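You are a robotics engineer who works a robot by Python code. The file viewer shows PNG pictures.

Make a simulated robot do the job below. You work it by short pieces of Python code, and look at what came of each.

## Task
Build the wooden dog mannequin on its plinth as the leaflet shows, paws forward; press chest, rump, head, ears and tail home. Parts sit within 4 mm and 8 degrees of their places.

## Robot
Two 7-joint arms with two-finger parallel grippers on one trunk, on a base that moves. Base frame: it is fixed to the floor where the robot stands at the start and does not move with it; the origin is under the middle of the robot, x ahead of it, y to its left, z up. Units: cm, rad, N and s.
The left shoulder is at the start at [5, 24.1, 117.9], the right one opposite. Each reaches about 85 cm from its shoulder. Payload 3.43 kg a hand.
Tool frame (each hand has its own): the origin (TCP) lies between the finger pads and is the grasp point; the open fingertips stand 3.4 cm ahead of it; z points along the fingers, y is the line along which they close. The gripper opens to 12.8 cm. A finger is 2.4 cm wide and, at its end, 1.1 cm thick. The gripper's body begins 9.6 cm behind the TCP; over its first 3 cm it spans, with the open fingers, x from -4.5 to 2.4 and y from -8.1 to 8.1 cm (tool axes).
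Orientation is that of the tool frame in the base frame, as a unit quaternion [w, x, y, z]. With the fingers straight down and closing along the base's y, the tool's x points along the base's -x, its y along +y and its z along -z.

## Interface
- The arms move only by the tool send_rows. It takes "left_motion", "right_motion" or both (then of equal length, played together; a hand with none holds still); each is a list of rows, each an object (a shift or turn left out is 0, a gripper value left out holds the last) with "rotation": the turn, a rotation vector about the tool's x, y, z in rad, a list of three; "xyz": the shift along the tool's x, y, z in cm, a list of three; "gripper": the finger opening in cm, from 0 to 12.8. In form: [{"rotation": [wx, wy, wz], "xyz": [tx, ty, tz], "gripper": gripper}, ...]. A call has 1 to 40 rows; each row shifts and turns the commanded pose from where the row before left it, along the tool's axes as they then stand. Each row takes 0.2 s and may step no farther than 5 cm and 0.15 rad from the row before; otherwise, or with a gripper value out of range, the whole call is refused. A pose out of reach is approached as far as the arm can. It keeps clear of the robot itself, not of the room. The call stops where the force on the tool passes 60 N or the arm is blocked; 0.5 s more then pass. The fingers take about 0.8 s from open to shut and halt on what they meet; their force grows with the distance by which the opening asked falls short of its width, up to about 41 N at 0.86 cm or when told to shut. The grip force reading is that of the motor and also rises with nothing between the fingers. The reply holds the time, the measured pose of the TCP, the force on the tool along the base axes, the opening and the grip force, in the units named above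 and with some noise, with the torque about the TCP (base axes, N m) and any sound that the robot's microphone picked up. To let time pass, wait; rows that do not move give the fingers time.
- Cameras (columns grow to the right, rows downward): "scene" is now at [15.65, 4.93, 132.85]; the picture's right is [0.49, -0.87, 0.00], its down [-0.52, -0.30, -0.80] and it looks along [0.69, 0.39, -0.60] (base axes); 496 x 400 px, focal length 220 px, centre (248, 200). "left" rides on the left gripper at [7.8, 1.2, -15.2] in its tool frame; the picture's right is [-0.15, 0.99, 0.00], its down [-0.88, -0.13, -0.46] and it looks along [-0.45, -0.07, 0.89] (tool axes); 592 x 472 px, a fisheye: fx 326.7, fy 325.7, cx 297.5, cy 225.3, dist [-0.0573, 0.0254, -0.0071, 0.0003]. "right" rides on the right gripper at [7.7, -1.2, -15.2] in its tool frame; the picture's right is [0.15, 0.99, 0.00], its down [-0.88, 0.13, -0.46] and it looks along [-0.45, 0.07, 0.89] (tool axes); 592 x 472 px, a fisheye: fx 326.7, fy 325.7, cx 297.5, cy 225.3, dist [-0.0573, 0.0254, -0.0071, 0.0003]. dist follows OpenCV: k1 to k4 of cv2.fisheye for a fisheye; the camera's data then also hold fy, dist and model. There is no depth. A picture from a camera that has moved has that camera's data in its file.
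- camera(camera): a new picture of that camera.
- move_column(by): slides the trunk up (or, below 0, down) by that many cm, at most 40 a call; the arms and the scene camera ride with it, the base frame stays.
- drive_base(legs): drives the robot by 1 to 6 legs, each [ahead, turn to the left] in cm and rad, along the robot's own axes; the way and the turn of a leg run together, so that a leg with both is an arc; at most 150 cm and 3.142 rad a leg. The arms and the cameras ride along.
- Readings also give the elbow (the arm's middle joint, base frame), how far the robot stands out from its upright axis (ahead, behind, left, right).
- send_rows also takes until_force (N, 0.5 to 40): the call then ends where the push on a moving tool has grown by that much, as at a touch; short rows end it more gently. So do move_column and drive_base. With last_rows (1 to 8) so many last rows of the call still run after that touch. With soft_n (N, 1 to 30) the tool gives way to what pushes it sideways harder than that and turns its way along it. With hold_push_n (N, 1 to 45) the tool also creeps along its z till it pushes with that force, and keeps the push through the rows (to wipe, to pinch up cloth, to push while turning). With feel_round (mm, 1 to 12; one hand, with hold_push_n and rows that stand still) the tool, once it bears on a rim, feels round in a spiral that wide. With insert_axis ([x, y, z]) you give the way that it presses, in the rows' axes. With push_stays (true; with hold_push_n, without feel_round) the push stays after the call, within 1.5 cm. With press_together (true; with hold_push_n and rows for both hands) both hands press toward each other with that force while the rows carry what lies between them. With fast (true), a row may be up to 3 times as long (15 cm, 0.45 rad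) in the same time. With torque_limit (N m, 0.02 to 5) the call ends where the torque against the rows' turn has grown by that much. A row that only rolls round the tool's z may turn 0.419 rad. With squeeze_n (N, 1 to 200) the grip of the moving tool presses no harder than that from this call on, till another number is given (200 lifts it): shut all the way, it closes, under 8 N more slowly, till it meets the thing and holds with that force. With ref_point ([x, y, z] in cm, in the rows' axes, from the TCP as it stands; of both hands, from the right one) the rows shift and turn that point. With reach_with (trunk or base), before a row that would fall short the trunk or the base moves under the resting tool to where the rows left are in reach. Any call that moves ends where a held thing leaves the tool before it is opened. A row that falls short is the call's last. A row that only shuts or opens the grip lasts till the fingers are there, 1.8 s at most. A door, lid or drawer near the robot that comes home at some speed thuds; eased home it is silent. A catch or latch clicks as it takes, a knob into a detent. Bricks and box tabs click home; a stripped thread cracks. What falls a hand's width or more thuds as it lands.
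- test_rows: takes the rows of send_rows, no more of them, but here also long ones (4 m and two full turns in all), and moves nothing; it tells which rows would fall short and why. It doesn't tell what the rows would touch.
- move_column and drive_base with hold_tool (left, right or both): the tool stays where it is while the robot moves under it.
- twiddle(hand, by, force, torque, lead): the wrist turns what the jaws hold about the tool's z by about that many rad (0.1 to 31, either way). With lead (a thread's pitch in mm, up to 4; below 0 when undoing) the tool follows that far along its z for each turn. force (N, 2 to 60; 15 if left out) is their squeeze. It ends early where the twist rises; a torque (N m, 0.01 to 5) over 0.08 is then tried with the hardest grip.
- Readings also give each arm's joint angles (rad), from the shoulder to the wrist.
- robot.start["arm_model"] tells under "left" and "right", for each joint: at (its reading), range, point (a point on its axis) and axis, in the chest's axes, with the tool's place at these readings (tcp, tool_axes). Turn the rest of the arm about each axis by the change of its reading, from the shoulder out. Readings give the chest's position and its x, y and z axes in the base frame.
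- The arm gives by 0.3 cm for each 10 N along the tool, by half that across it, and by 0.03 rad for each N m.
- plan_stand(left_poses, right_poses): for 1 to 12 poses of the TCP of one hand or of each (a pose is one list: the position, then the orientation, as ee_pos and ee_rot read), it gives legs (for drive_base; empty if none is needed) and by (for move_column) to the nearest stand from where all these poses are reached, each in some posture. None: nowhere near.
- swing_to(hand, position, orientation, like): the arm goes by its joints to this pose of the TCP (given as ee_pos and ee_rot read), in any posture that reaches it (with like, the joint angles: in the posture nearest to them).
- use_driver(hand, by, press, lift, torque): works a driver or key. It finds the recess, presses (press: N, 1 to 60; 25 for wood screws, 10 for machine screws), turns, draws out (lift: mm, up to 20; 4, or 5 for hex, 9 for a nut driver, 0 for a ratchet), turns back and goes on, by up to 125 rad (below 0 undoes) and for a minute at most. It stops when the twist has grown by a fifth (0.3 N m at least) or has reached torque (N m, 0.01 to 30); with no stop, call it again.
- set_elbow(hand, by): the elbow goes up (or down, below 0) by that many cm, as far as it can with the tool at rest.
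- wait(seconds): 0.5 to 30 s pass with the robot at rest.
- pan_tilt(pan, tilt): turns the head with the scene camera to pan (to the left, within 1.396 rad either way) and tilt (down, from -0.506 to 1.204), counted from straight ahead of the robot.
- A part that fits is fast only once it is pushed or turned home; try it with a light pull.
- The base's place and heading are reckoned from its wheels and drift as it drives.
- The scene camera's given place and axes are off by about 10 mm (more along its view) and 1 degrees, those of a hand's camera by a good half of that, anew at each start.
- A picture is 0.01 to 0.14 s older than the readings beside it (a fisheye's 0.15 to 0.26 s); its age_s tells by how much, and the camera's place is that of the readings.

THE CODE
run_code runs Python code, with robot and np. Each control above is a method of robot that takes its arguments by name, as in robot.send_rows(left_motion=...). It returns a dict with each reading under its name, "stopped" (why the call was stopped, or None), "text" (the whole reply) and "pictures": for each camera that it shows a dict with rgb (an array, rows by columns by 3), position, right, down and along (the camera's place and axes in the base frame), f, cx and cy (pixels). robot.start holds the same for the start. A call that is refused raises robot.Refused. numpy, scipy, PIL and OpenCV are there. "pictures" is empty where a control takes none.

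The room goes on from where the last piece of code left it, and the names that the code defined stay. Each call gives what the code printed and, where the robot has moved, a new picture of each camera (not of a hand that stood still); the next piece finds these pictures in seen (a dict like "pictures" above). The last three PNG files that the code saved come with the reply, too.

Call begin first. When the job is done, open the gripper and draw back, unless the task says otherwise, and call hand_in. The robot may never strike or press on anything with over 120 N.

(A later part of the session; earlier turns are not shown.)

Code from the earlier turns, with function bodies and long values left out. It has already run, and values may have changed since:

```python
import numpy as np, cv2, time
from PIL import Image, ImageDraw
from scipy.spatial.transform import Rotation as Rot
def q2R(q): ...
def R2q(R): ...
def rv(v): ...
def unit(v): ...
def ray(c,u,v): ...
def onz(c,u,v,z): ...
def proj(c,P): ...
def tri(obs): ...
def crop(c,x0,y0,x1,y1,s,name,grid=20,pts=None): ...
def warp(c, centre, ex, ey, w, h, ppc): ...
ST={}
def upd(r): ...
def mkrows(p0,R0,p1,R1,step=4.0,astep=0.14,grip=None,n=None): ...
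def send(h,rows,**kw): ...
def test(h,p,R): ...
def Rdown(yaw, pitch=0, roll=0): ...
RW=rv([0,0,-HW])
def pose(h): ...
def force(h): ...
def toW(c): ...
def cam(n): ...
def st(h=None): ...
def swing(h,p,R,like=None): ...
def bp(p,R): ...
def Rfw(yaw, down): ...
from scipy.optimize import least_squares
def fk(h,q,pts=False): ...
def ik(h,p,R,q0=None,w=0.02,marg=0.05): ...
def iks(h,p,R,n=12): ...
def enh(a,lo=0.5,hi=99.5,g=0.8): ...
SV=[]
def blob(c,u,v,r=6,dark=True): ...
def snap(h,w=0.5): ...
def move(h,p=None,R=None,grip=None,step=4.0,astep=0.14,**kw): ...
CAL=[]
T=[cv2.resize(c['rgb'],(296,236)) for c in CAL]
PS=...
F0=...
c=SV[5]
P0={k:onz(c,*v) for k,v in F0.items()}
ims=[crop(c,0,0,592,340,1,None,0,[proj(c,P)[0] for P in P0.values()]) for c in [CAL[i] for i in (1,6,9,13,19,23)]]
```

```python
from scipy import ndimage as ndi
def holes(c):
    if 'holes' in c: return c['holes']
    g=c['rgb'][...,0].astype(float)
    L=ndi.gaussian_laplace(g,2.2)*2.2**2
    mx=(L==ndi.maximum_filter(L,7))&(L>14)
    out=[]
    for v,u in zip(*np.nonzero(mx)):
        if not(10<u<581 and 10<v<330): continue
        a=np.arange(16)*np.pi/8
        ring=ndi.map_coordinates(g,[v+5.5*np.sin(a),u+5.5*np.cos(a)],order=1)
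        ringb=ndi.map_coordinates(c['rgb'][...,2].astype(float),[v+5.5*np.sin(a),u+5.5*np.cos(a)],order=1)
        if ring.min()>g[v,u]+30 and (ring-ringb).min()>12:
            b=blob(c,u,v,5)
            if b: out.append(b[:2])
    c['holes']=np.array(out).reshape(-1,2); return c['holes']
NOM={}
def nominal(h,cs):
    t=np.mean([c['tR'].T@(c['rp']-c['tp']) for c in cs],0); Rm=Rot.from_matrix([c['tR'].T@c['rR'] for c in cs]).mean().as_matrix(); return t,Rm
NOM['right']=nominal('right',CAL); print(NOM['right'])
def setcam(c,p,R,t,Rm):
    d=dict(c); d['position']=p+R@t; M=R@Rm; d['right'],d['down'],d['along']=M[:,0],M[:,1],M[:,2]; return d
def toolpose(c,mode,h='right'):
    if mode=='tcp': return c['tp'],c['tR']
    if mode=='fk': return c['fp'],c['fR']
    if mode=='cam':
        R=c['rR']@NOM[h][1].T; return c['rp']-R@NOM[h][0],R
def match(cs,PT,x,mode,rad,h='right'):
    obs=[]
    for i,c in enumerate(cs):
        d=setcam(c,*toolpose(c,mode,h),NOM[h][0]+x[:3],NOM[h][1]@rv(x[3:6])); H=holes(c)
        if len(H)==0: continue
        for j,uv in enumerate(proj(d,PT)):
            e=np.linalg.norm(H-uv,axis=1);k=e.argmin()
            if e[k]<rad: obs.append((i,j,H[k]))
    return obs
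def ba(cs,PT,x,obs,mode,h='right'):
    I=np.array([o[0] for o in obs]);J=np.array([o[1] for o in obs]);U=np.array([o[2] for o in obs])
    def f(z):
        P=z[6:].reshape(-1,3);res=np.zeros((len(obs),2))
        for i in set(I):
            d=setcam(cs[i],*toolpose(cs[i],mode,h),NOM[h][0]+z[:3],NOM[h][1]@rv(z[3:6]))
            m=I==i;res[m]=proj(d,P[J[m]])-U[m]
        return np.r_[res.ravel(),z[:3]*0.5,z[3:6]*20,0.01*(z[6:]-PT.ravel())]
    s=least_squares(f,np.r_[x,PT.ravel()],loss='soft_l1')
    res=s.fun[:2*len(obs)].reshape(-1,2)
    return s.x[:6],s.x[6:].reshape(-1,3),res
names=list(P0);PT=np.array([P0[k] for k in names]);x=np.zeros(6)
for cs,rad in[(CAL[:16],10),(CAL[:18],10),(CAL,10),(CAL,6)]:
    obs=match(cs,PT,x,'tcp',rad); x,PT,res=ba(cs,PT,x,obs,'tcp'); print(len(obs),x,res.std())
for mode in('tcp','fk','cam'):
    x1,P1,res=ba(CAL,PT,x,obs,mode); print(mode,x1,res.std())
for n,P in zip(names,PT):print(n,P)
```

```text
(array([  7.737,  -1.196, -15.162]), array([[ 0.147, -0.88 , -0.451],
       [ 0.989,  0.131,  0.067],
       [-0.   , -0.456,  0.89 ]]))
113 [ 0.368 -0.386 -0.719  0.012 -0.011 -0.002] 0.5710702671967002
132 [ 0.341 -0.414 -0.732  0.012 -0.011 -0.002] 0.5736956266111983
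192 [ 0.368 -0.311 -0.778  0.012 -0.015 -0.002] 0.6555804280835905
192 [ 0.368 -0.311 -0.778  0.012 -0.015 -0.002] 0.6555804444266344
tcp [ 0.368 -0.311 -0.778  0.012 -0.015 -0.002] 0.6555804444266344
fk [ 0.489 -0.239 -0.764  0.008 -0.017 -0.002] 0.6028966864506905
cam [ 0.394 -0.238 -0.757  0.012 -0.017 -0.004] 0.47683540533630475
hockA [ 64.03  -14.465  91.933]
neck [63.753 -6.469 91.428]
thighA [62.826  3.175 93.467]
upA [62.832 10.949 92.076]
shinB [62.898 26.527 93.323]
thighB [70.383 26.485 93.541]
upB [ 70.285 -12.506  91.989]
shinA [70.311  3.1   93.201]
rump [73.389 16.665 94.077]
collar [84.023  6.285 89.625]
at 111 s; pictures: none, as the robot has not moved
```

```python
x,PT,res=ba(CAL,PT,x,obs,'cam')
I=np.array([o[0] for o in obs]);J=np.array([o[1] for o in obs]);U=np.array([o[2] for o in obs])
for i,c in enumerate(CAL):
    m=I==i; p,R=toolpose(c,'cam')
    print(i,m.sum(),res[m].mean(0),res[m].std(0),'tcp-cam',c['tp']-p,'fk-cam',c['fp']-p,Rot.from_matrix(R.T@c['tR']).as_rotvec(),Rot.from_matrix(R.T@c['fR']).as_rotvec())
print(robot.camera(camera='right')['pictures']['right']['position'])
```

```text
0 10 [0.693 0.003] [0.248 0.173] tcp-cam [ 0.005  0.045 -0.044] fk-cam [ 0.081 -0.058 -0.001] [ 0.     0.    -0.001] [ 0.002 -0.001 -0.001]
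1 7 [0.508 0.224] [0.194 0.086] tcp-cam [ 0.114  0.074 -0.053] fk-cam [-0.004  0.071 -0.115] [ 0.001 -0.001  0.001] [-0.001 -0.     0.001]
2 5 [0.019 0.021] [0.064 0.083] tcp-cam [-0.049  0.145 -0.048] fk-cam [-0.05   0.031 -0.088] [ 0.002 -0.    -0.003] [ 0.001 -0.    -0.   ]
3 5 [-0.016  0.025] [0.105 0.114] tcp-cam [-0.051  0.144 -0.04 ] fk-cam [-0.034  0.057 -0.09 ] [ 0.002 -0.    -0.001] [ 0.001 -0.001 -0.001]
4 5 [ 0.024 -0.383] [0.31  0.109] tcp-cam [ 0.037 -0.111  0.055] fk-cam [-0.04   0.016 -0.036] [-0.001  0.001 -0.002] [ 0.     0.002 -0.002]
5 7 [-0.699 -0.34 ] [0.198 0.39 ] tcp-cam [ 0.094 -0.2    0.029] fk-cam [0.041 0.005 0.041] [-0.002  0.001  0.002] [-0.    -0.002  0.001]
6 6 [-0.288  0.301] [0.302 0.085] tcp-cam [ 0.085 -0.084  0.081] fk-cam [0.131 0.025 0.009] [-0.002 -0.    -0.001] [-0.001 -0.001  0.001]
7 5 [0.108 0.18 ] [0.243 0.053] tcp-cam [-0.023  0.11  -0.034] fk-cam [ 0.013 -0.1   -0.1  ] [-0.001 -0.     0.001] [0.002 0.001 0.002]
8 10 [ 0.581 -0.213] [0.215 0.225] tcp-cam [-0.093  0.071  0.048] fk-cam [-0.063 -0.012  0.06 ] [ 0.001 -0.002 -0.001] [-0.001  0.    -0.002]
9 9 [-0.387 -0.362] [0.245 0.115] tcp-cam [-0.072 -0.086  0.023] fk-cam [-0.005 -0.043  0.081] [-0.001  0.002 -0.   ] [-0.001  0.002  0.   ]
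10 9 [-0.306 -0.384] [0.219 0.161] tcp-cam [-0.044 -0.029  0.058] fk-cam [-0.088 -0.026  0.025] [0.    0.002 0.003] [ 0.001 -0.001  0.001]
11 7 [-0.241  0.121] [0.162 0.385] tcp-cam [-0.045  0.06  -0.049] fk-cam [ 0.061 -0.074 -0.049] [-0.    -0.001 -0.001] [ 0.001 -0.    -0.001]
12 8 [-1.342  0.432] [0.303 0.257] tcp-cam [-0.017 -0.086 -0.031] fk-cam [ 0.158 -0.135 -0.098] [-0.001 -0.003  0.003] [-0.001 -0.002  0.002]
13 8 [ 0.451 -0.168] [0.357 0.192] tcp-cam [-0.007  0.171  0.076] fk-cam [0.021 0.104 0.046] [ 0.001 -0.002 -0.   ] [-0.001 -0.001  0.001]
14 8 [-0.127  0.296] [0.147 0.153] tcp-cam [ 0.038 -0.017 -0.029] fk-cam [ 0.08  -0.051 -0.088] [ 0.001 -0.001  0.001] [-0.001  0.001 -0.002]
15 10 [-0.006  0.055] [0.181 0.095] tcp-cam [ 0.048 -0.024 -0.023] fk-cam [ 0.04  -0.028 -0.069] [ 0.002 -0.     0.003] [ 0.003  0.004 -0.001]
16 6 [ 0.625 -0.2  ] [0.183 0.196] tcp-cam [ 0.032  0.009 -0.02 ] fk-cam [ 0.059  0.039 -0.057] [-0.001 -0.    -0.002] [-0.     0.001 -0.001]
17 7 [ 0.661 -0.172] [0.201 0.129] tcp-cam [ 0.101  0.089 -0.141] fk-cam [ 0.009 -0.003 -0.16 ] [-0.001  0.002 -0.002] [-0.     0.002 -0.001]
18 9 [-0.005  0.356] [0.118 0.08 ] tcp-cam [-0.086 -0.108 -0.053] fk-cam [-0.01   0.086 -0.007] [-0.    -0.    -0.001] [-0.     0.002 -0.001]
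19 8 [-0.61  -0.298] [0.148 0.215] tcp-cam [ 0.027  0.144 -0.011] fk-cam [ 0.102  0.075 -0.063] [0.004 0.003 0.001] [ 0.003  0.001 -0.001]
20 8 [-0.033  0.606] [0.234 0.227] tcp-cam [-0.095  0.013 -0.129] fk-cam [ 0.038  0.019 -0.123] [-0.002 -0.     0.001] [-0.003  0.    -0.   ]
21 8 [ 0.172 -0.583] [0.242 0.209] tcp-cam [0.053 0.085 0.107] fk-cam [ 0.138  0.092 -0.067] [0. 0. 0.] [-0.001  0.001 -0.003]
22 7 [ 0.498 -0.226] [0.202 0.172] tcp-cam [ 0.11  -0.177  0.003] fk-cam [ 0.157 -0.036 -0.129] [-0.001  0.001 -0.002] [ 0.001 -0.001  0.001]
23 8 [-0.365  0.298] [0.205 0.146] tcp-cam [0.014 0.089 0.03 ] fk-cam [-0.103  0.115 -0.132] [-0.001  0.001  0.001] [ 0.  0. -0.]
24 6 [-0.803  0.746] [0.265 0.317] tcp-cam [-0.163 -0.022 -0.024] fk-cam [-0.123 -0.074  0.009] [ 0.    -0.003 -0.002] [-0.001 -0.002 -0.003]
25 6 [ 0.416 -0.109] [0.368 0.312] tcp-cam [0.041 0.07  0.224] fk-cam [0.003 0.087 0.138] [0.001 0.001 0.003] [ 0.001  0.001 -0.002]
[ 58.36  29.55 123.1 ]
at 111 s; pictures: none, as the robot has not moved
```

```python
XC={'right':x.copy()}
MAP={n:P.copy() for n,P in zip(names,PT)}
def fused(c,h):
    pc,Rc=toolpose(c,'cam',h)
    # fuse at the camera point
    t=NOM[h][0]
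    R=Rot.from_matrix([Rc,c['tR'],c['fR']]).mean(weights=[0.5,0.25,0.25]).as_matrix()
    p=0.55*(pc+Rc@t)+0.2*(c['tp']+c['tR']@t)+0.25*(c['fp']+c['fR']@t)-R@t
    return p,R
_tp=toolpose
def toolpose(c,mode,h='right'):
    return fused(c,h) if mode=='fus' else _tp(c,mode,h)
x2,P2,res=ba(CAL,PT,x,obs,'fus'); print(x2,res.std())
sv=list(ST['chest position'])
T=[(66.5,57,93,0),(70,57,93,0),(70,57,108,0),(68,57,112,-1.57),(68,41,120,0),(68,41,120,-1.57),(64,-14.5,93,0),(89,6,92,0),(84,27,92,0),(84,-13,94,0),(78,-13,95,0),(85,16,95,0)]
for cu,cv in[(26,40),(28,42),(28,46)]:
    ST['chest position']=list(RW.T@np.array([cu,cv,117.9]))
    out=[]
    for u,v,z,y in T:
        q,e=ik('right',np.array([u,v,z]),Rdown(y),[1.8,0.3,-1.4,1.2,-1.3,1.7,-1.8-y])
        out.append((round(e,1),round(q[1],2),round(q[3],2),round(q[5],2),round(q[6],2)))
    print(cu,cv); print(np.array(out).T)
ST['chest position']=sv
```

```text
[ 0.409 -0.254 -0.75   0.011 -0.016 -0.003] 0.33894223149922525
26 40
[[ 0.    0.3   0.9   0.8   0.    0.    1.4   0.2   0.    4.4   2.8   0.  ]
 [-0.33 -0.35 -0.35 -0.35  0.09  0.09  1.52  0.51  0.33  0.95  1.11  0.54]
 [ 1.08  0.93  0.86  0.87  1.26  1.26  1.68  0.69  1.09  1.01  1.22  1.1 ]
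 [ 1.51  1.55  1.65  1.69  1.95  1.95  1.49  1.52  1.51  1.41  1.49  1.57]
 [-1.73 -1.86 -1.91 -0.32 -1.85 -0.28 -2.95 -2.95 -2.38 -2.95 -2.95 -2.58]]
28 42
[[ 0.    0.    0.    0.    0.    0.    2.2   0.    0.    4.6   3.2   0.  ]
 [-0.24 -0.27 -0.3  -0.3   0.18  0.18  1.66  0.62  0.43  1.02  1.18  0.64]
 [ 1.27  1.11  0.99  1.    1.4   1.4   1.72  0.84  1.24  1.07  1.28  1.23]
 [ 1.5   1.51  1.73  1.77  1.94  1.94  1.44  1.51  1.51  1.4   1.48  1.57]
 [-1.64 -1.76 -1.82 -0.22 -1.78 -0.21 -2.95 -2.92 -2.33 -2.95 -2.95 -2.55]]
28 46
[[ 0.    0.    0.    0.    0.    0.    4.    0.9   0.    6.2   4.8   0.  ]
 [-0.11 -0.13 -0.15 -0.15  0.29  0.29  1.72  0.69  0.52  1.04  1.2   0.71]
 [ 1.44  1.3   1.18  1.2   1.49  1.49  1.66  0.85  1.28  1.06  1.25  1.21]
 [ 1.5   1.51  1.73  1.79  1.96  1.96  1.36  1.5   1.51  1.33  1.41  1.57]
 [-1.6  -1.72 -1.78 -0.17 -1.8  -0.23 -2.95 -2.95 -2.39 -2.95 -2.95 -2.64]]
at 111 s; pictures: none, as the robot has not moved
```

```python
x,PT,res=ba(CAL,PT,x,obs,'fus'); XC['right']=x.copy(); MAP={n:P.copy() for n,P in zip(names,PT)}
def snap(h,w=0.5):
    if w: upd(robot.wait(seconds=w))
    c=cam(h); c['q']=np.array(ST[h+'_joint angles']); c['fp'],c['fR']=fk(h,c['q']); c['chest']=RW@ST['chest position']; c['open']=ST[h+'_opening']
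    c['rp']=c['position'].copy(); c['rR']=np.array([c['right'],c['down'],c['along']]).T
    if h in XC:
        c['P'],c['R']=fused(c,h); c=setcam(c,c['P'],c['R'],NOM[h][0]+XC[h][:3],NOM[h][1]@rv(XC[h][3:]))
    return c
move('right',[56,8,114],Rdown(-0.8))
move('left',[62,76,120],Rfw(0,0.9)); st()
r=upd(robot.drive_base(legs=[[-25,0],[0,0.42],[33,0],[0,-0.42]])); print(r['stopped'],RW@ST['chest position'],ST['robot x, y, heading'])
upd(robot.pan_tilt(pan=-0.2,tilt=0.75)); st()
```

```text
left [ 61.763  75.895 119.89 ] z [ 0.625 -0.005 -0.781] x [0.781 0.001 0.625] F [-0.218 -0.461 -0.9  ] open 12.8 0.1 q [-0.082, 1.525, 0.862, 1.965, -1.559, 1.681, 0.367] elb [ 26.652  84.375 117.93 ]
right [ 55.895   7.692 113.68 ] z [-0.005 -0.001 -1.   ] x [-0.701  0.713  0.003] F [ 1.213 -0.097  0.5  ] open 12.82 0.1 q [2.32, 0.897, -1.796, 1.995, -0.997, 1.724, -1.262] elb [ 40.826 -17.495 131.62 ]
None [ 25.622  42.824 117.92 ] [14.25, 47.78, 0.229]
left [ 67.517  88.64  119.75 ] z [ 0.62  -0.007 -0.785] x [ 0.785 -0.007  0.62 ] F [ 0.509 -0.024 -0.1  ] open 12.8 0.0 q [-0.08, 1.531, 0.857, 1.962, -1.559, 1.679, 0.365] elb [ 32.366  97.707 117.85 ]
right [ 60.824  20.602 113.58 ] z [-0.004  0.    -1.   ] x [-0.694  0.72   0.003] F [ 0.049  0.606 -1.1  ] open 12.82 0.0 q [2.318, 0.901, -1.792, 1.998, -0.998, 1.723, -1.26] elb [ 45.555  -4.679 131.56 ]
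at 121 s; pictures: scene, right, left
```

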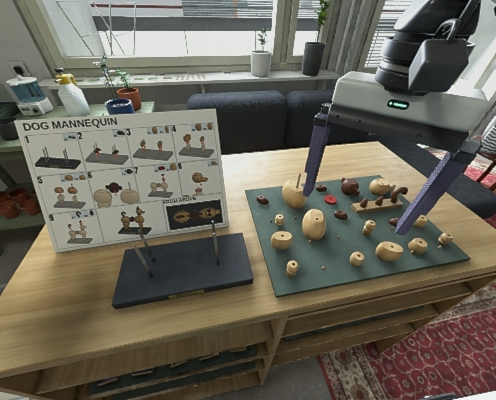

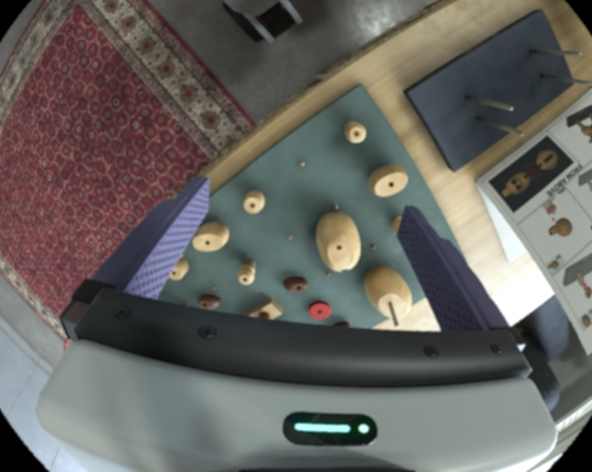

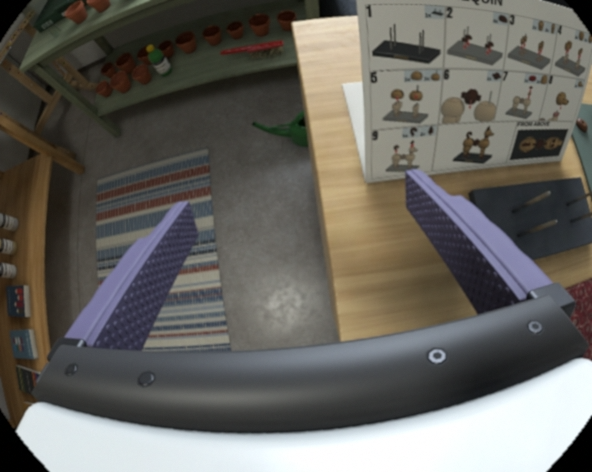

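```python
r=upd(robot.drive_base(legs=[[2.5,0]])); print(r['stopped'],RW@ST['chest position'],ST['robot x, y, heading'],ST['stands out'])
move('left',[62,90,122],Rfw(0,0.9))
M1=[]
for p,y in [([66,0,104],-0.8),([74,0,104],-0.8),([82,-4,106],-1.0),([84,8,106],-0.5),([84,20,108],0),([74,22,106],0),([66,22,104],0),([66,10,104],-0.3),([74,10,104],-0.3)]:
    move('right',p,Rdown(y)); M1.append(snap('right'))
PV=[]
for p,y,pi in [([66,34,108],0,0),([70,42,108],0,0),([70,50,108],0,0),([70,57,108],0,0),([66,52,108],0,0.4),([66,44,108],0,0.4),([66,46,108],-1.0,0),([68,50,108],-1.57,0),([68,36,108],-1.57,0),([64,44,108],-2.4,0),([62,50,108],-3.14,0)]:
    move('right',p,Rdown(y,pi)); PV.append(snap('right'))
st('right')
T=[c['rgb'][:340] for c in PV]
Image.fromarray(np.vstack([np.hstack(T[i:i+2]) for i in range(0,6,2)])).save('a.png')
Image.fromarray(np.vstack([np.hstack(T[i:i+2]) for i in (6,8,9)])).save('b.png')
```

```text
None [ 28.174  42.722 117.81 ] [17.07, 48.35, 0.235] [44.5, 28.0, 60.9, 53.7]
right [ 61.976  49.908 107.86 ] z [ 0.     0.002 -1.   ] x [1.    0.004 0.   ] F [-0.679 -0.655 -0.5  ] open 12.82 0.1 q [2.576, -0.15, -2.124, 1.627, -0.447, 1.117, 1.161] elb [ 49.973  24.82  142.91 ]
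at 157 s; pictures: scene, right, left, a.png, b.png
```

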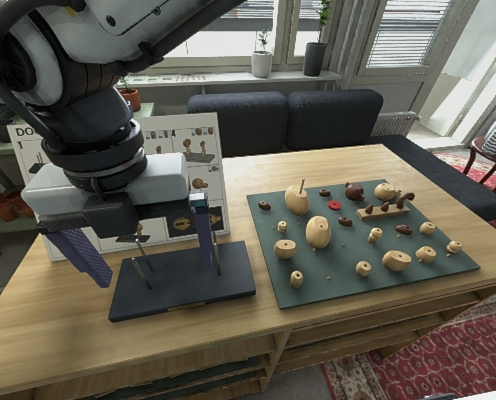

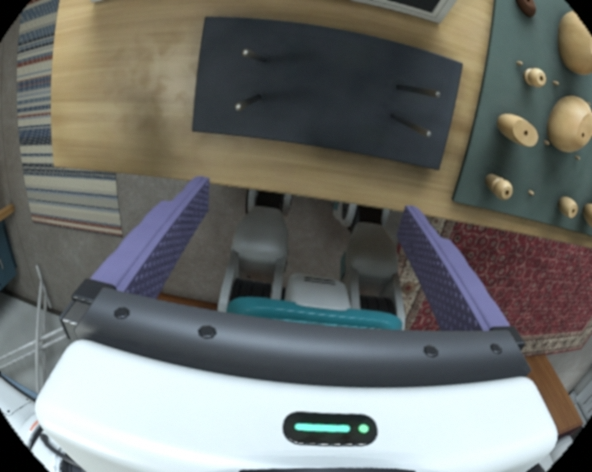

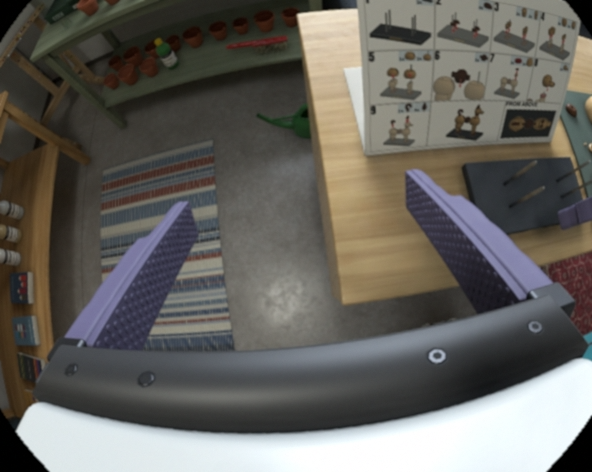

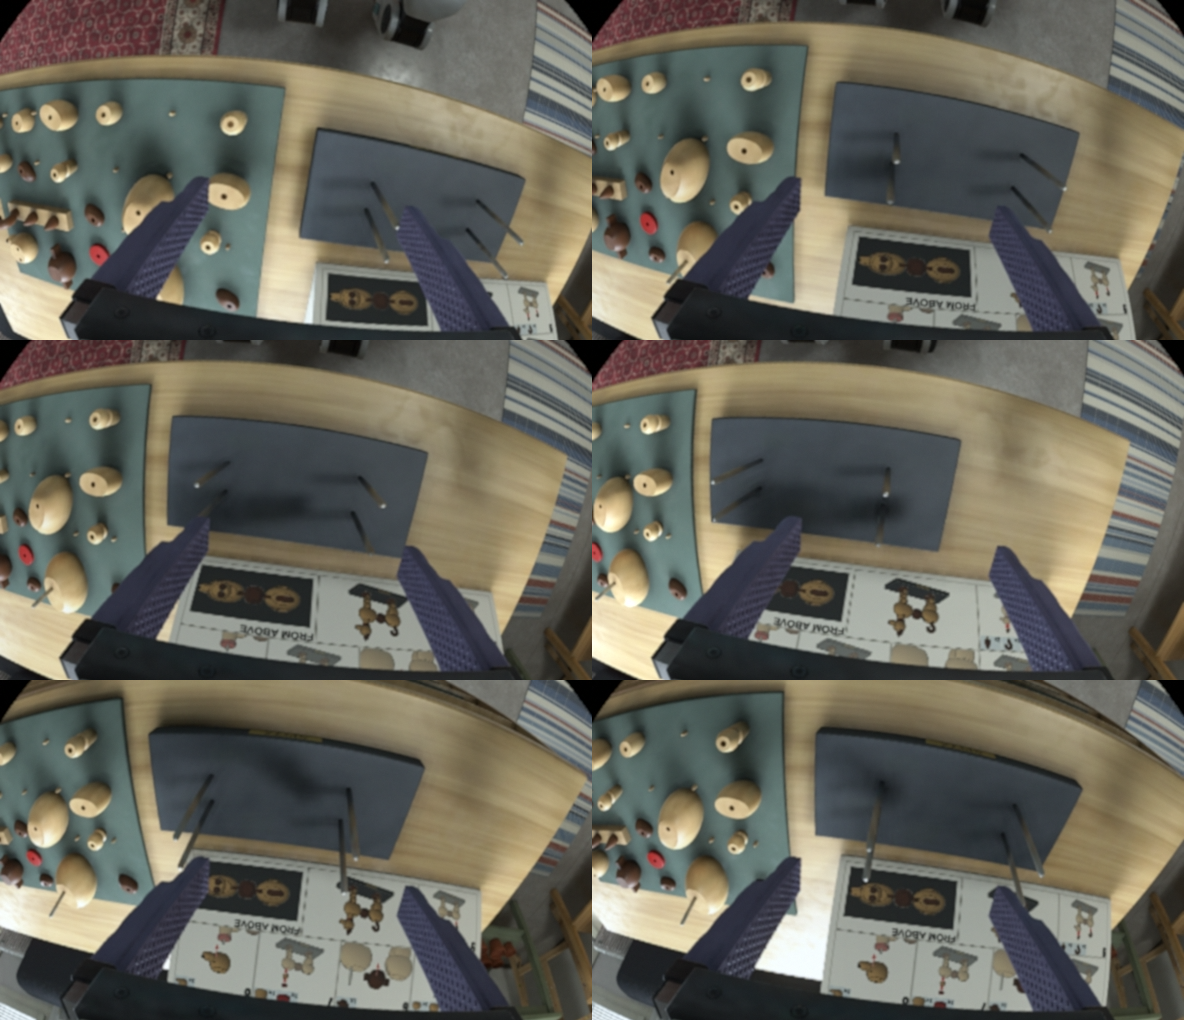

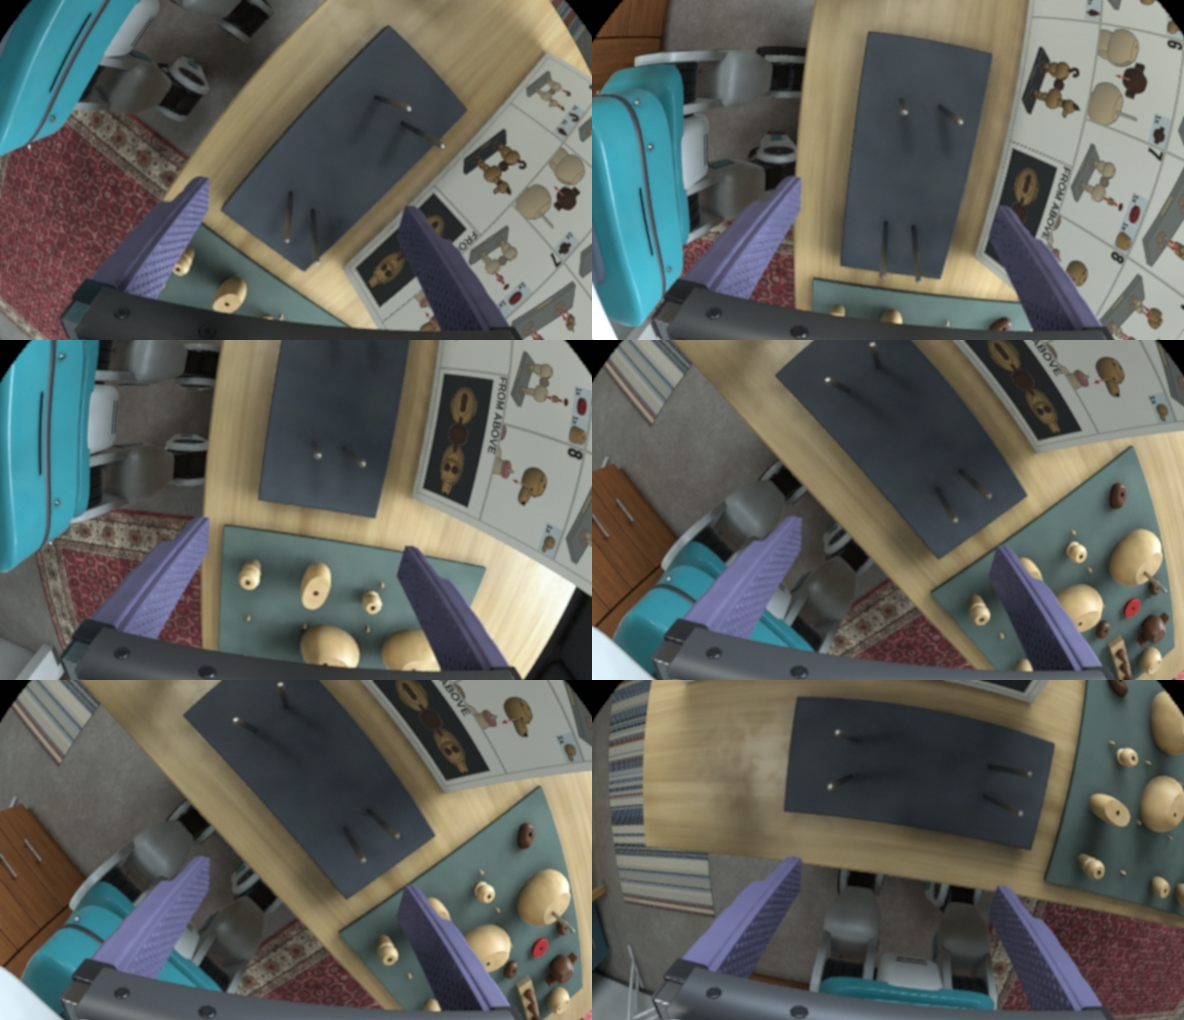

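```python
RD={}
RD['FN']=tri([(PV[1],896-592,161),(PV[2],196,485-340),(PV[8],318,455-340),(PV[10],428,133)])
RD['FF']=tri([(PV[8],362,464-340),(PV[9],989-592,497-340),(PV[10],437,94),(PV[0],388,261)])
RD['HN']=tri([(PV[2],382,505-340),(PV[3],886-592,494-340),(PV[7],904-592,112),(PV[10],238,107)])
RD['HF']=tri([(PV[3],879-592,545-340),(PV[7],960-592,122),(PV[10],246,53),(PV[6],442,146)])
for k in RD: print(k,RD[k])
RD={k:v[0] for k,v in RD.items()}
def vstrip(c,P,w,z0,z1,ppc):
    d=np.array(P[:2])-c['position'][:2]; d=unit([d[0],d[1],0]); ex=np.cross(d,[0,0,1.])
    return warp(c,[P[0],P[1],(z0+z1)/2],ex,[0,0,-1],w,z1-z0,ppc),ex
rows=[]
for k in RD:
    T=[]
    for c in PV:
        a,ex=vstrip(c,RD[k],2.4,89,102,40); a=enh(a); a[:,48]=(255,0,0); T.append(a)
    rows.append(np.hstack(T))
Image.fromarray(np.vstack(rows[:2])).save('a.png');Image.fromarray(np.vstack(rows[2:])).save('b.png')
```

```text
FN (array([ 67.846,  41.676, 101.047]), [array([ 1.3, -0.1]), array([ 0.6, -1.3]), array([1.8, 1.6]), array([0.4, 0.4])])
FF (array([ 70.935,  41.665, 101.178]), [array([1.2, 0.7]), array([-1.2, -0.5]), array([0.7, 0.5]), array([ 0.1, -0.2])])
HN (array([ 67.448,  55.588, 101.077]), [array([ 1. , -0.4]), array([-1.7,  0.2]), array([-0.7, -0.8]), array([ 0.1, -1. ])])
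HF (array([ 71.417,  55.596, 101.174]), [array([-1.9, -0.2]), array([-1.2, -0.9]), array([-1.2, -1.2]), array([0.1, 0. ])])
code13:6: RuntimeWarning: invalid value encountered in divide
  a=a.astype(float); l,h=np.percentile(a,[lo,hi]); return (255*np.clip((a-l)/(h-l),0,1)**g).astype(np.uint8)
code13:6: RuntimeWarning: invalid value encountered in cast
  a=a.astype(float); l,h=np.percentile(a,[lo,hi]); return (255*np.clip((a-l)/(h-l),0,1)**g).astype(np.uint8)
at 157 s; pictures: a.png, b.png
```

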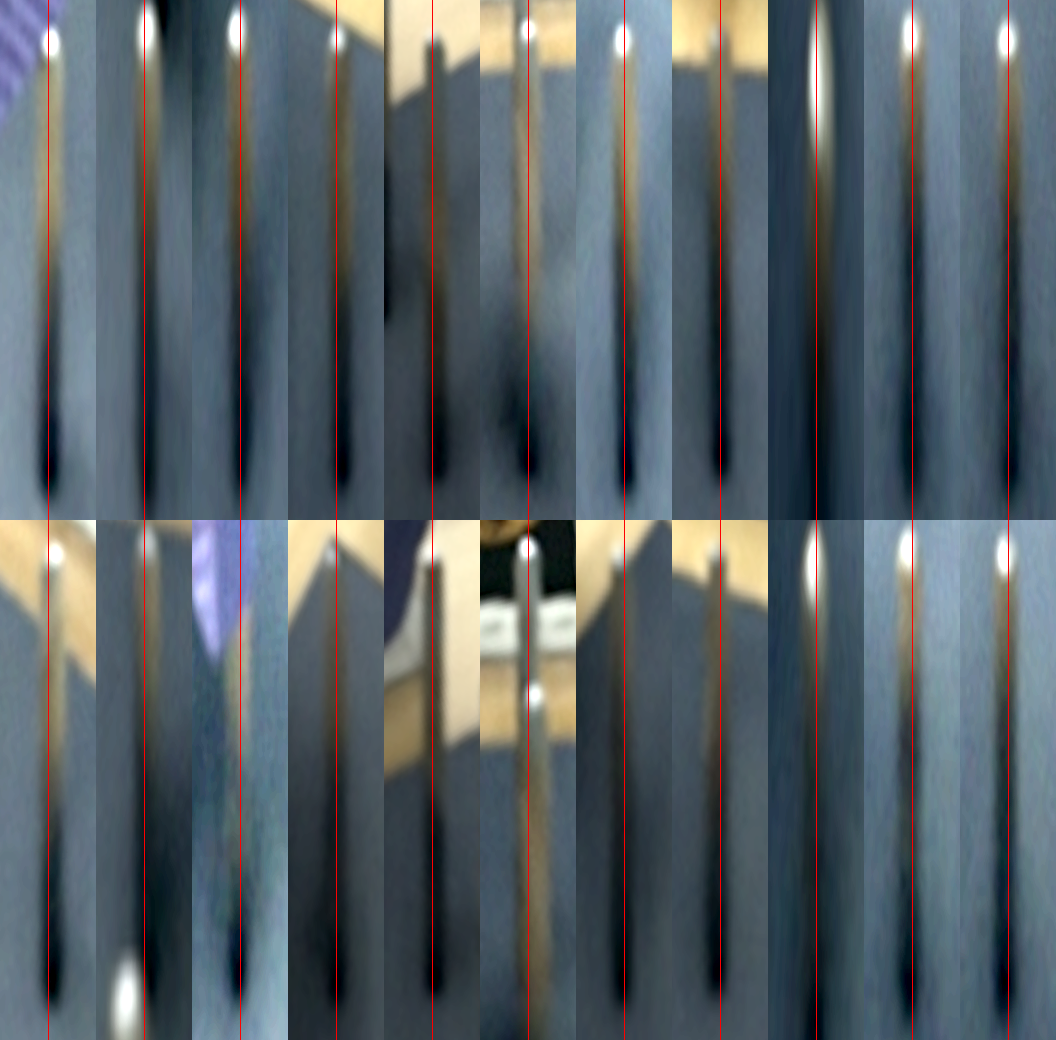

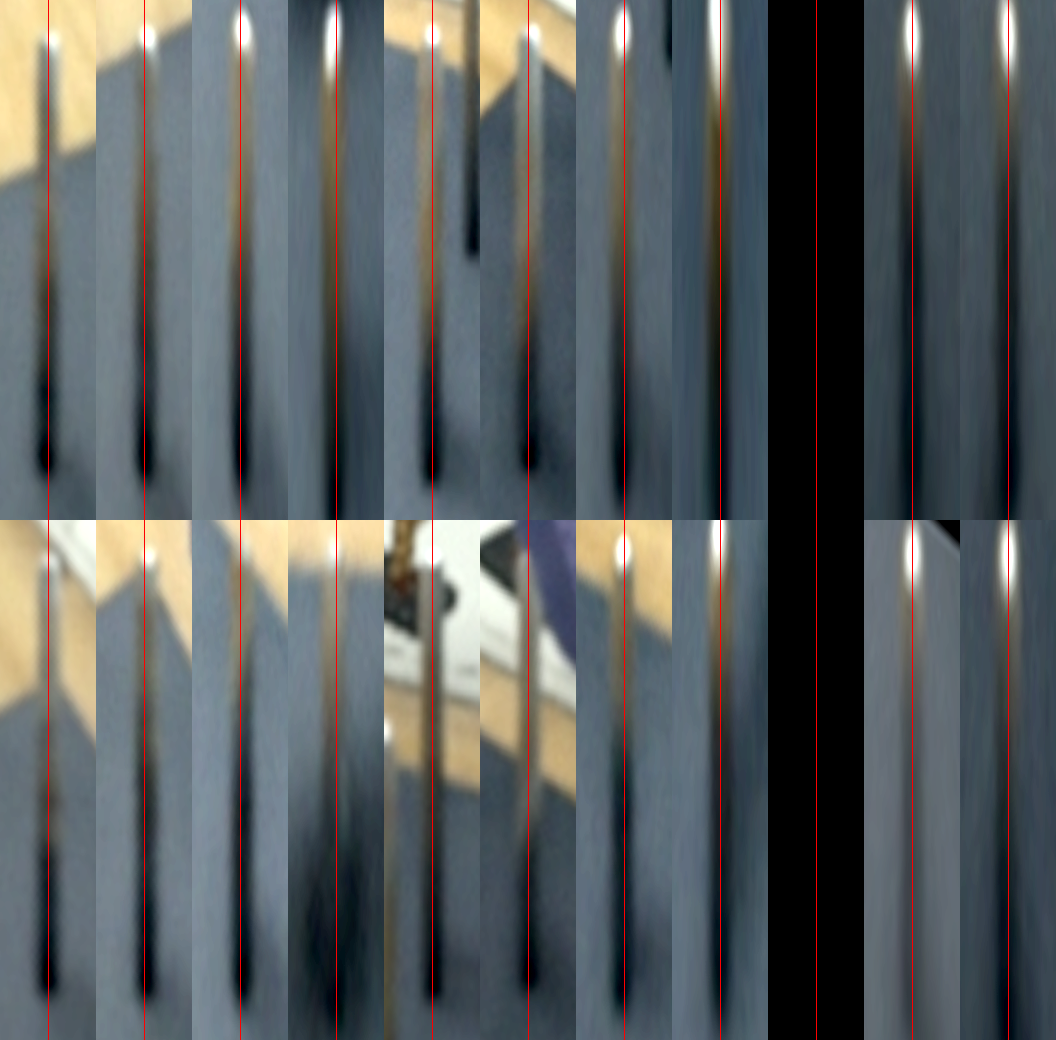

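```python
def rodoff(c,P,z0,z1,w=1.6):
    a,ex=vstrip(c,P,w,z0,z1,50); g=a[...,2].astype(float).mean(0); xs=(np.arange(len(g))+.5)/50-w/2
    if g.min()<1: return None
    bg=np.interp(xs,[xs[4],xs[-5]],[g[:9].mean(),g[-9:].mean()]); d=(bg-g)/bg
    wgt=np.clip(d-0.35*d.max(),0,None)
    if d.max()<0.2: return None
    return (wgt*xs).sum()/wgt.sum(),ex,(d>d.max()/2).sum()/50,d.max()
for k in RD:
    A=[];b=[];ws=[]
    for c in PV:
        o=rodoff(c,RD[k],91,93.5)
        if o: A.append(o[1][:2]);b.append(o[0]);ws.append(o[2])
    A=np.array(A);b=np.array(b)
    s_=least_squares(lambda d:A@d-b,[0,0],loss='soft_l1',f_scale=0.03)
    RD[k]=RD[k]+np.r_[s_.x,0]; print(k,RD[k],s_.fun,np.median(ws))
# map shift
c=M1[7]
for i in (5,7): print(holes(M1[i]).round(0).tolist()); print(proj(M1[i],PT).round(0).tolist())
```

```text
FN [ 67.813  41.607 101.047] [-0.001 -0.025  0.019 -0.079 -0.036  0.225  0.013  0.042 -0.003  0.015
 -0.061] 0.58
FF [ 71.03   41.609 101.178] [-0.001 -0.034  0.002 -0.008 -0.056  0.17   0.028  0.013  0.005 -0.004
 -0.013] 0.58
HN [ 67.461  55.601 101.077] [ 0.039 -0.038 -0.034  0.011  0.    -0.017  0.045  0.018  0.023  0.017] 0.56
HF [ 71.407  55.568 101.174] [ 0.006 -0.055 -0.045 -0.008 -0.005  0.057  0.007  0.011  0.035] 0.56
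[[200.0, 36.0], [121.0, 38.0], [63.0, 55.0], [374.0, 56.0], [18.0, 65.0], [117.0, 111.0], [27.0, 112.0], [358.0, 137.0], [243.0, 154.0], [159.0, 174.0], [321.0, 202.0], [31.0, 209.0]]
[[21.0, 65.0], [65.0, 55.0], [124.0, 37.0], [204.0, 36.0], [378.0, 57.0], [363.0, 137.0], [29.0, 112.0], [120.0, 111.0], [248.0, 154.0], [162.0, 223.0]]
[[475.0, 125.0], [305.0, 136.0], [214.0, 155.0], [135.0, 178.0], [80.0, 195.0], [474.0, 201.0], [233.0, 231.0], [110.0, 242.0], [382.0, 245.0], [292.0, 312.0]]
[[83.0, 196.0], [138.0, 178.0], [218.0, 155.0], [308.0, 136.0], [477.0, 125.0], [476.0, 200.0], [113.0, 243.0], [237.0, 230.0], [385.0, 244.0], [295.0, 311.0]]
at 157 s; pictures: none, as the robot has not moved
```

```python
def refit(P,cs,rad=6,finder=None):
    for it in range(2):
        ob=[]
        for c in cs:
            uv=proj(c,P)[0]
            if not(12<uv[0]<580 and 12<uv[1]<320): continue
            H=holes(c)
            if len(H):
                e=np.linalg.norm(H-uv,axis=1)
                if e.min()<rad: ob.append((c,*H[e.argmin()]))
        if len(ob)<2: return P,0,0
        P,res=tri(ob); rad=3
    return P,len(ob),np.std(res)
MAP['hockB']=onz(M1[5],321,202,91.93)
for k in MAP:
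    P,n,e=refit(MAP[k],M1+PV,8); print(k,P,n,round(e,2),P-MAP[k]); MAP[k]=P
def top(c,P,w,ppc): return warp(c,P,[0,-1,0],[-1,0,0],w,w,ppc)
for nm,i,P in[('a',2,[78,-4,89.5]),('b',4,[78,18,89.5])]:
    Image.fromarray(enh(warp(M1[i],P,[0,-1,0],[-1,0,0],30,30,38))).save(nm+'.png')
```

```text
hockA [ 63.94  -14.828  91.961] 6 0.43 [-0.117 -0.318  0.077]
neck [63.709 -6.844 91.415] 8 0.35 [-0.065 -0.361 -0.012]
thighA [62.822  2.796 93.363] 7 0.49 [-0.006 -0.379 -0.15 ]
upA [62.911 10.638 92.033] 8 0.56 [ 0.076 -0.297 -0.043]
shinB [63.02  26.234 93.23 ] 12 0.64 [ 0.122 -0.292 -0.03 ]
thighB [70.497 26.189 93.424] 15 0.6 [ 0.111 -0.309 -0.035]
upB [ 70.155 -12.796  92.083] 8 0.3 [-0.11  -0.311  0.069]
shinA [70.272  2.748 93.246] 9 0.41 [-0.03  -0.349  0.025]
rump [73.471 16.291 94.004] 13 0.5 [ 0.077 -0.356 -0.031]
collar [83.957  5.867 89.652] 7 0.43 [-0.058 -0.408  0.046]
hockB [77.884 24.155 91.731] 9 0.59 [ 0.097  0.142 -0.199]
at 157 s; pictures: a.png, b.png
```

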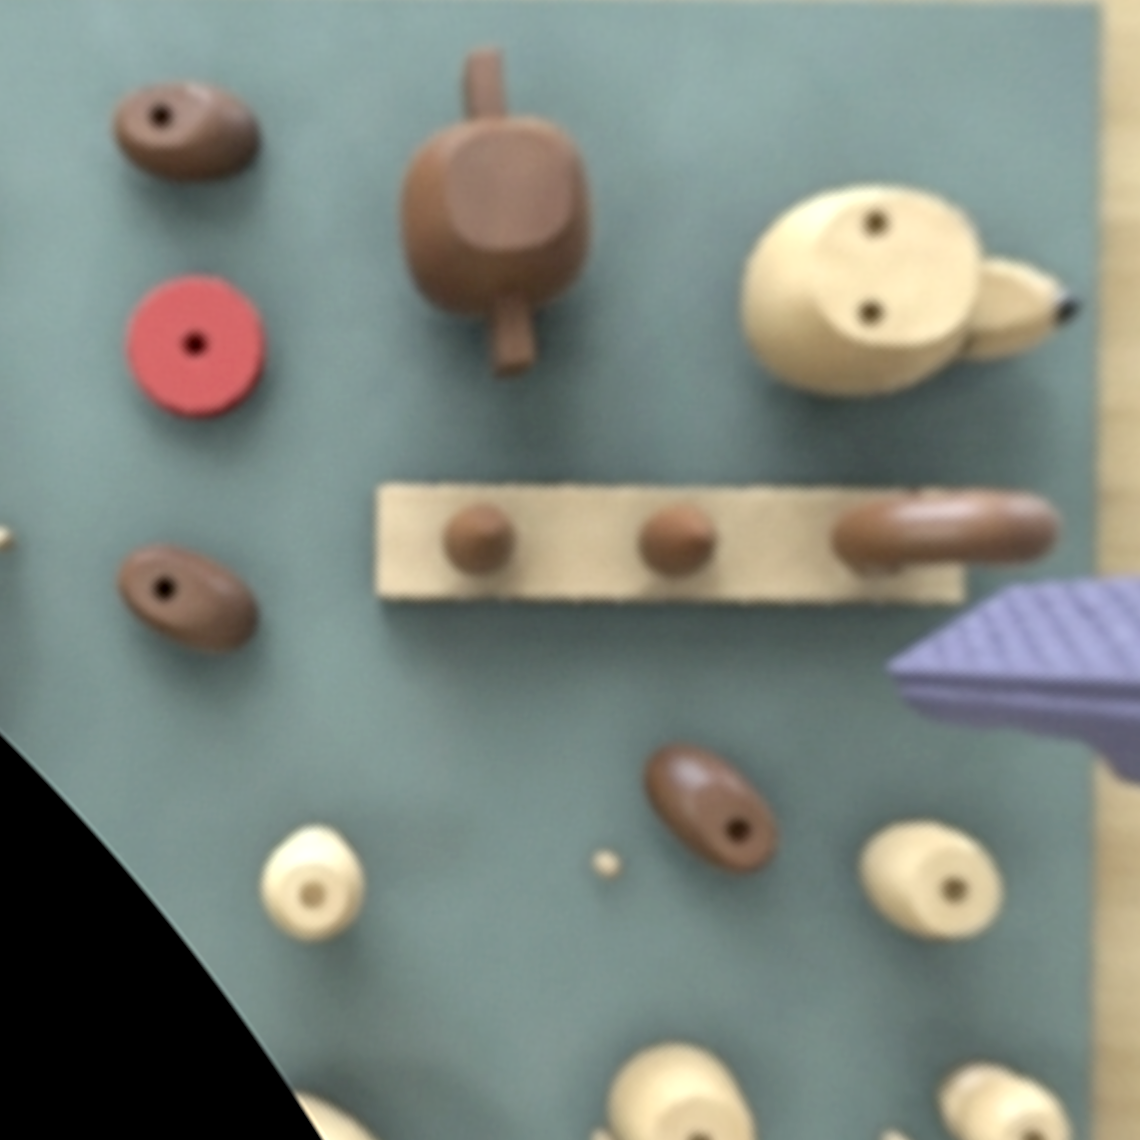

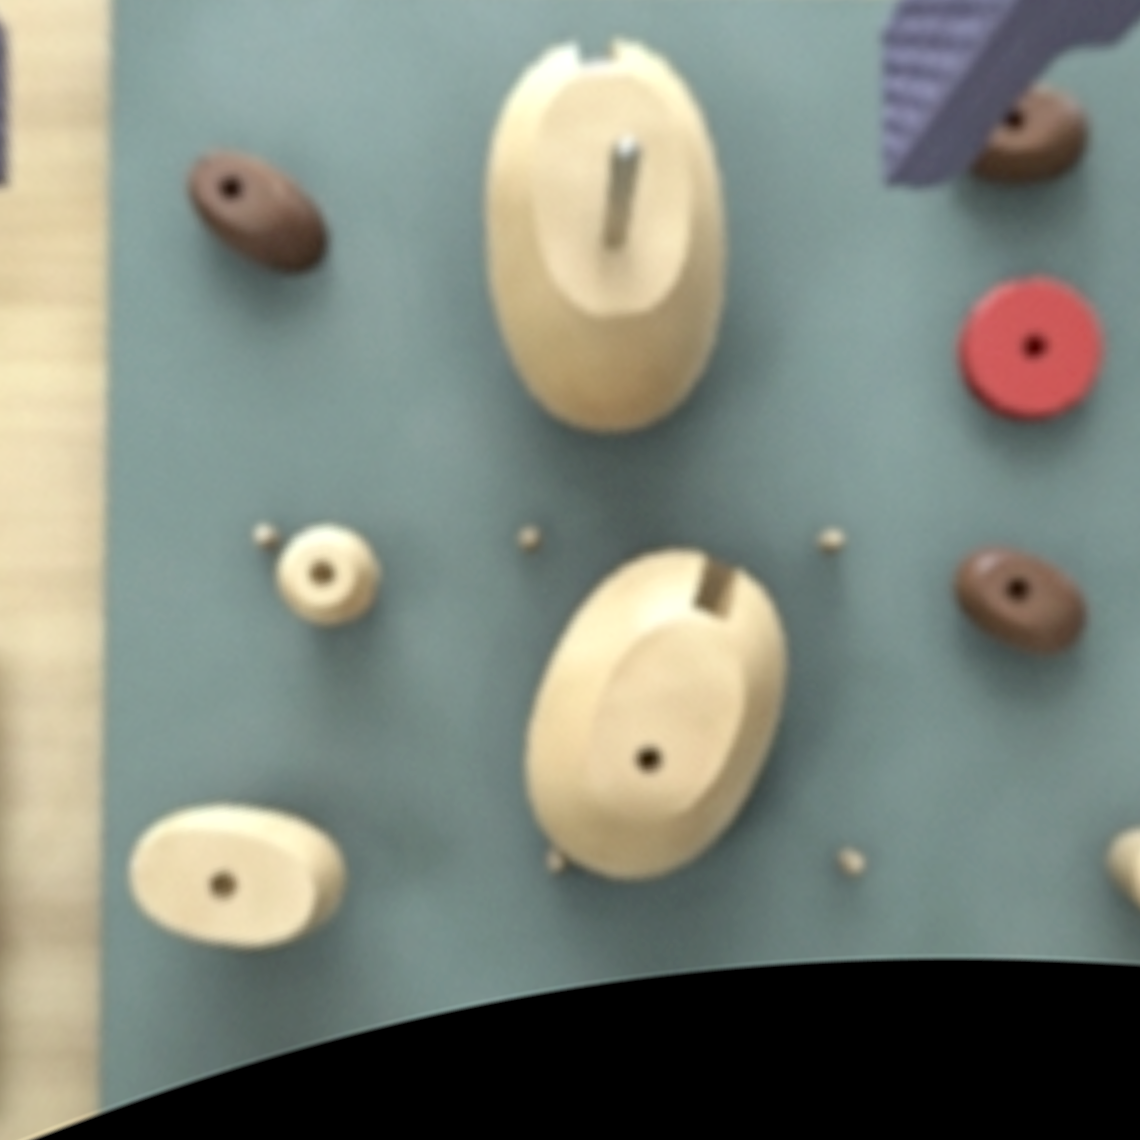

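```python
move('right',[62,30,110],Rdown(-1.2))
OB=[]
for p,y,pi in [([68,24,104],0,0.7),([68,8,102],-0.3,0.8),([66,-10,102],-0.7,0.8)]:
    print(test('right',p,Rdown(y,pi)))
    move('right',p,Rdown(y,pi)); OB.append(snap('right'))
st('right')
Image.fromarray(np.vstack([c['rgb'][:300] for c in OB])).resize((1066,1620),Image.BICUBIC).save('a.png')
```

```text
right hand would fall short: row 10 (row 10: joint 4 at its end (1 is at the shoulder); short by 0.9 cm and 0.122 rad; the last pose is in reach with the trunk moved by -5.0 cm; with reach_with the robot looks for a place from which the rows are in reach)
MOVE ERR right [-0.56   0.514  0.68 ] 0.145 [2.36, 0.799, -2.082, 2.51, -1.826, 1.283, -1.311]
right hand would fall short: row 1, 2, 3, 4, 5 (row 1: joint 4 at its end (1 is at the shoulder); short by 3.0 cm and 0.052 rad; the last pose is in reach with the trunk moved by -10.0 cm; with reach_with the robot looks for a place from which the rows are in reach)
MOVE ERR right [-0.461 16.17   2.69 ] 0.253 [2.361, 0.82, -2.089, 2.51, -1.827, 1.283, -1.33]
right hand would fall short: row 1, 2, 3, 4 (row 1: joint 4 at its end (1 is at the shoulder); short by 3.0 cm and 0.052 rad; another posture of the arm reaches the last pose; with reach_with the robot looks for a place from which the rows are in reach)
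MOVE ERR right [ 1.862 33.233  2.63 ] 0.586 [2.363, 0.841, -2.1, 2.508, -1.831, 1.297, -1.34]
right [ 67.864  23.243 104.64 ] z [ 0.584 -0.061 -0.81 ] x [-0.799  0.132 -0.586] F [-0.412  0.    -1.   ] open 12.82 0.1 q [2.363, 0.841, -2.1, 2.506, -1.831, 1.297, -1.339] elb [ 48.614  -3.702 132.54 ]
at 166 s; pictures: scene, right, a.png
```

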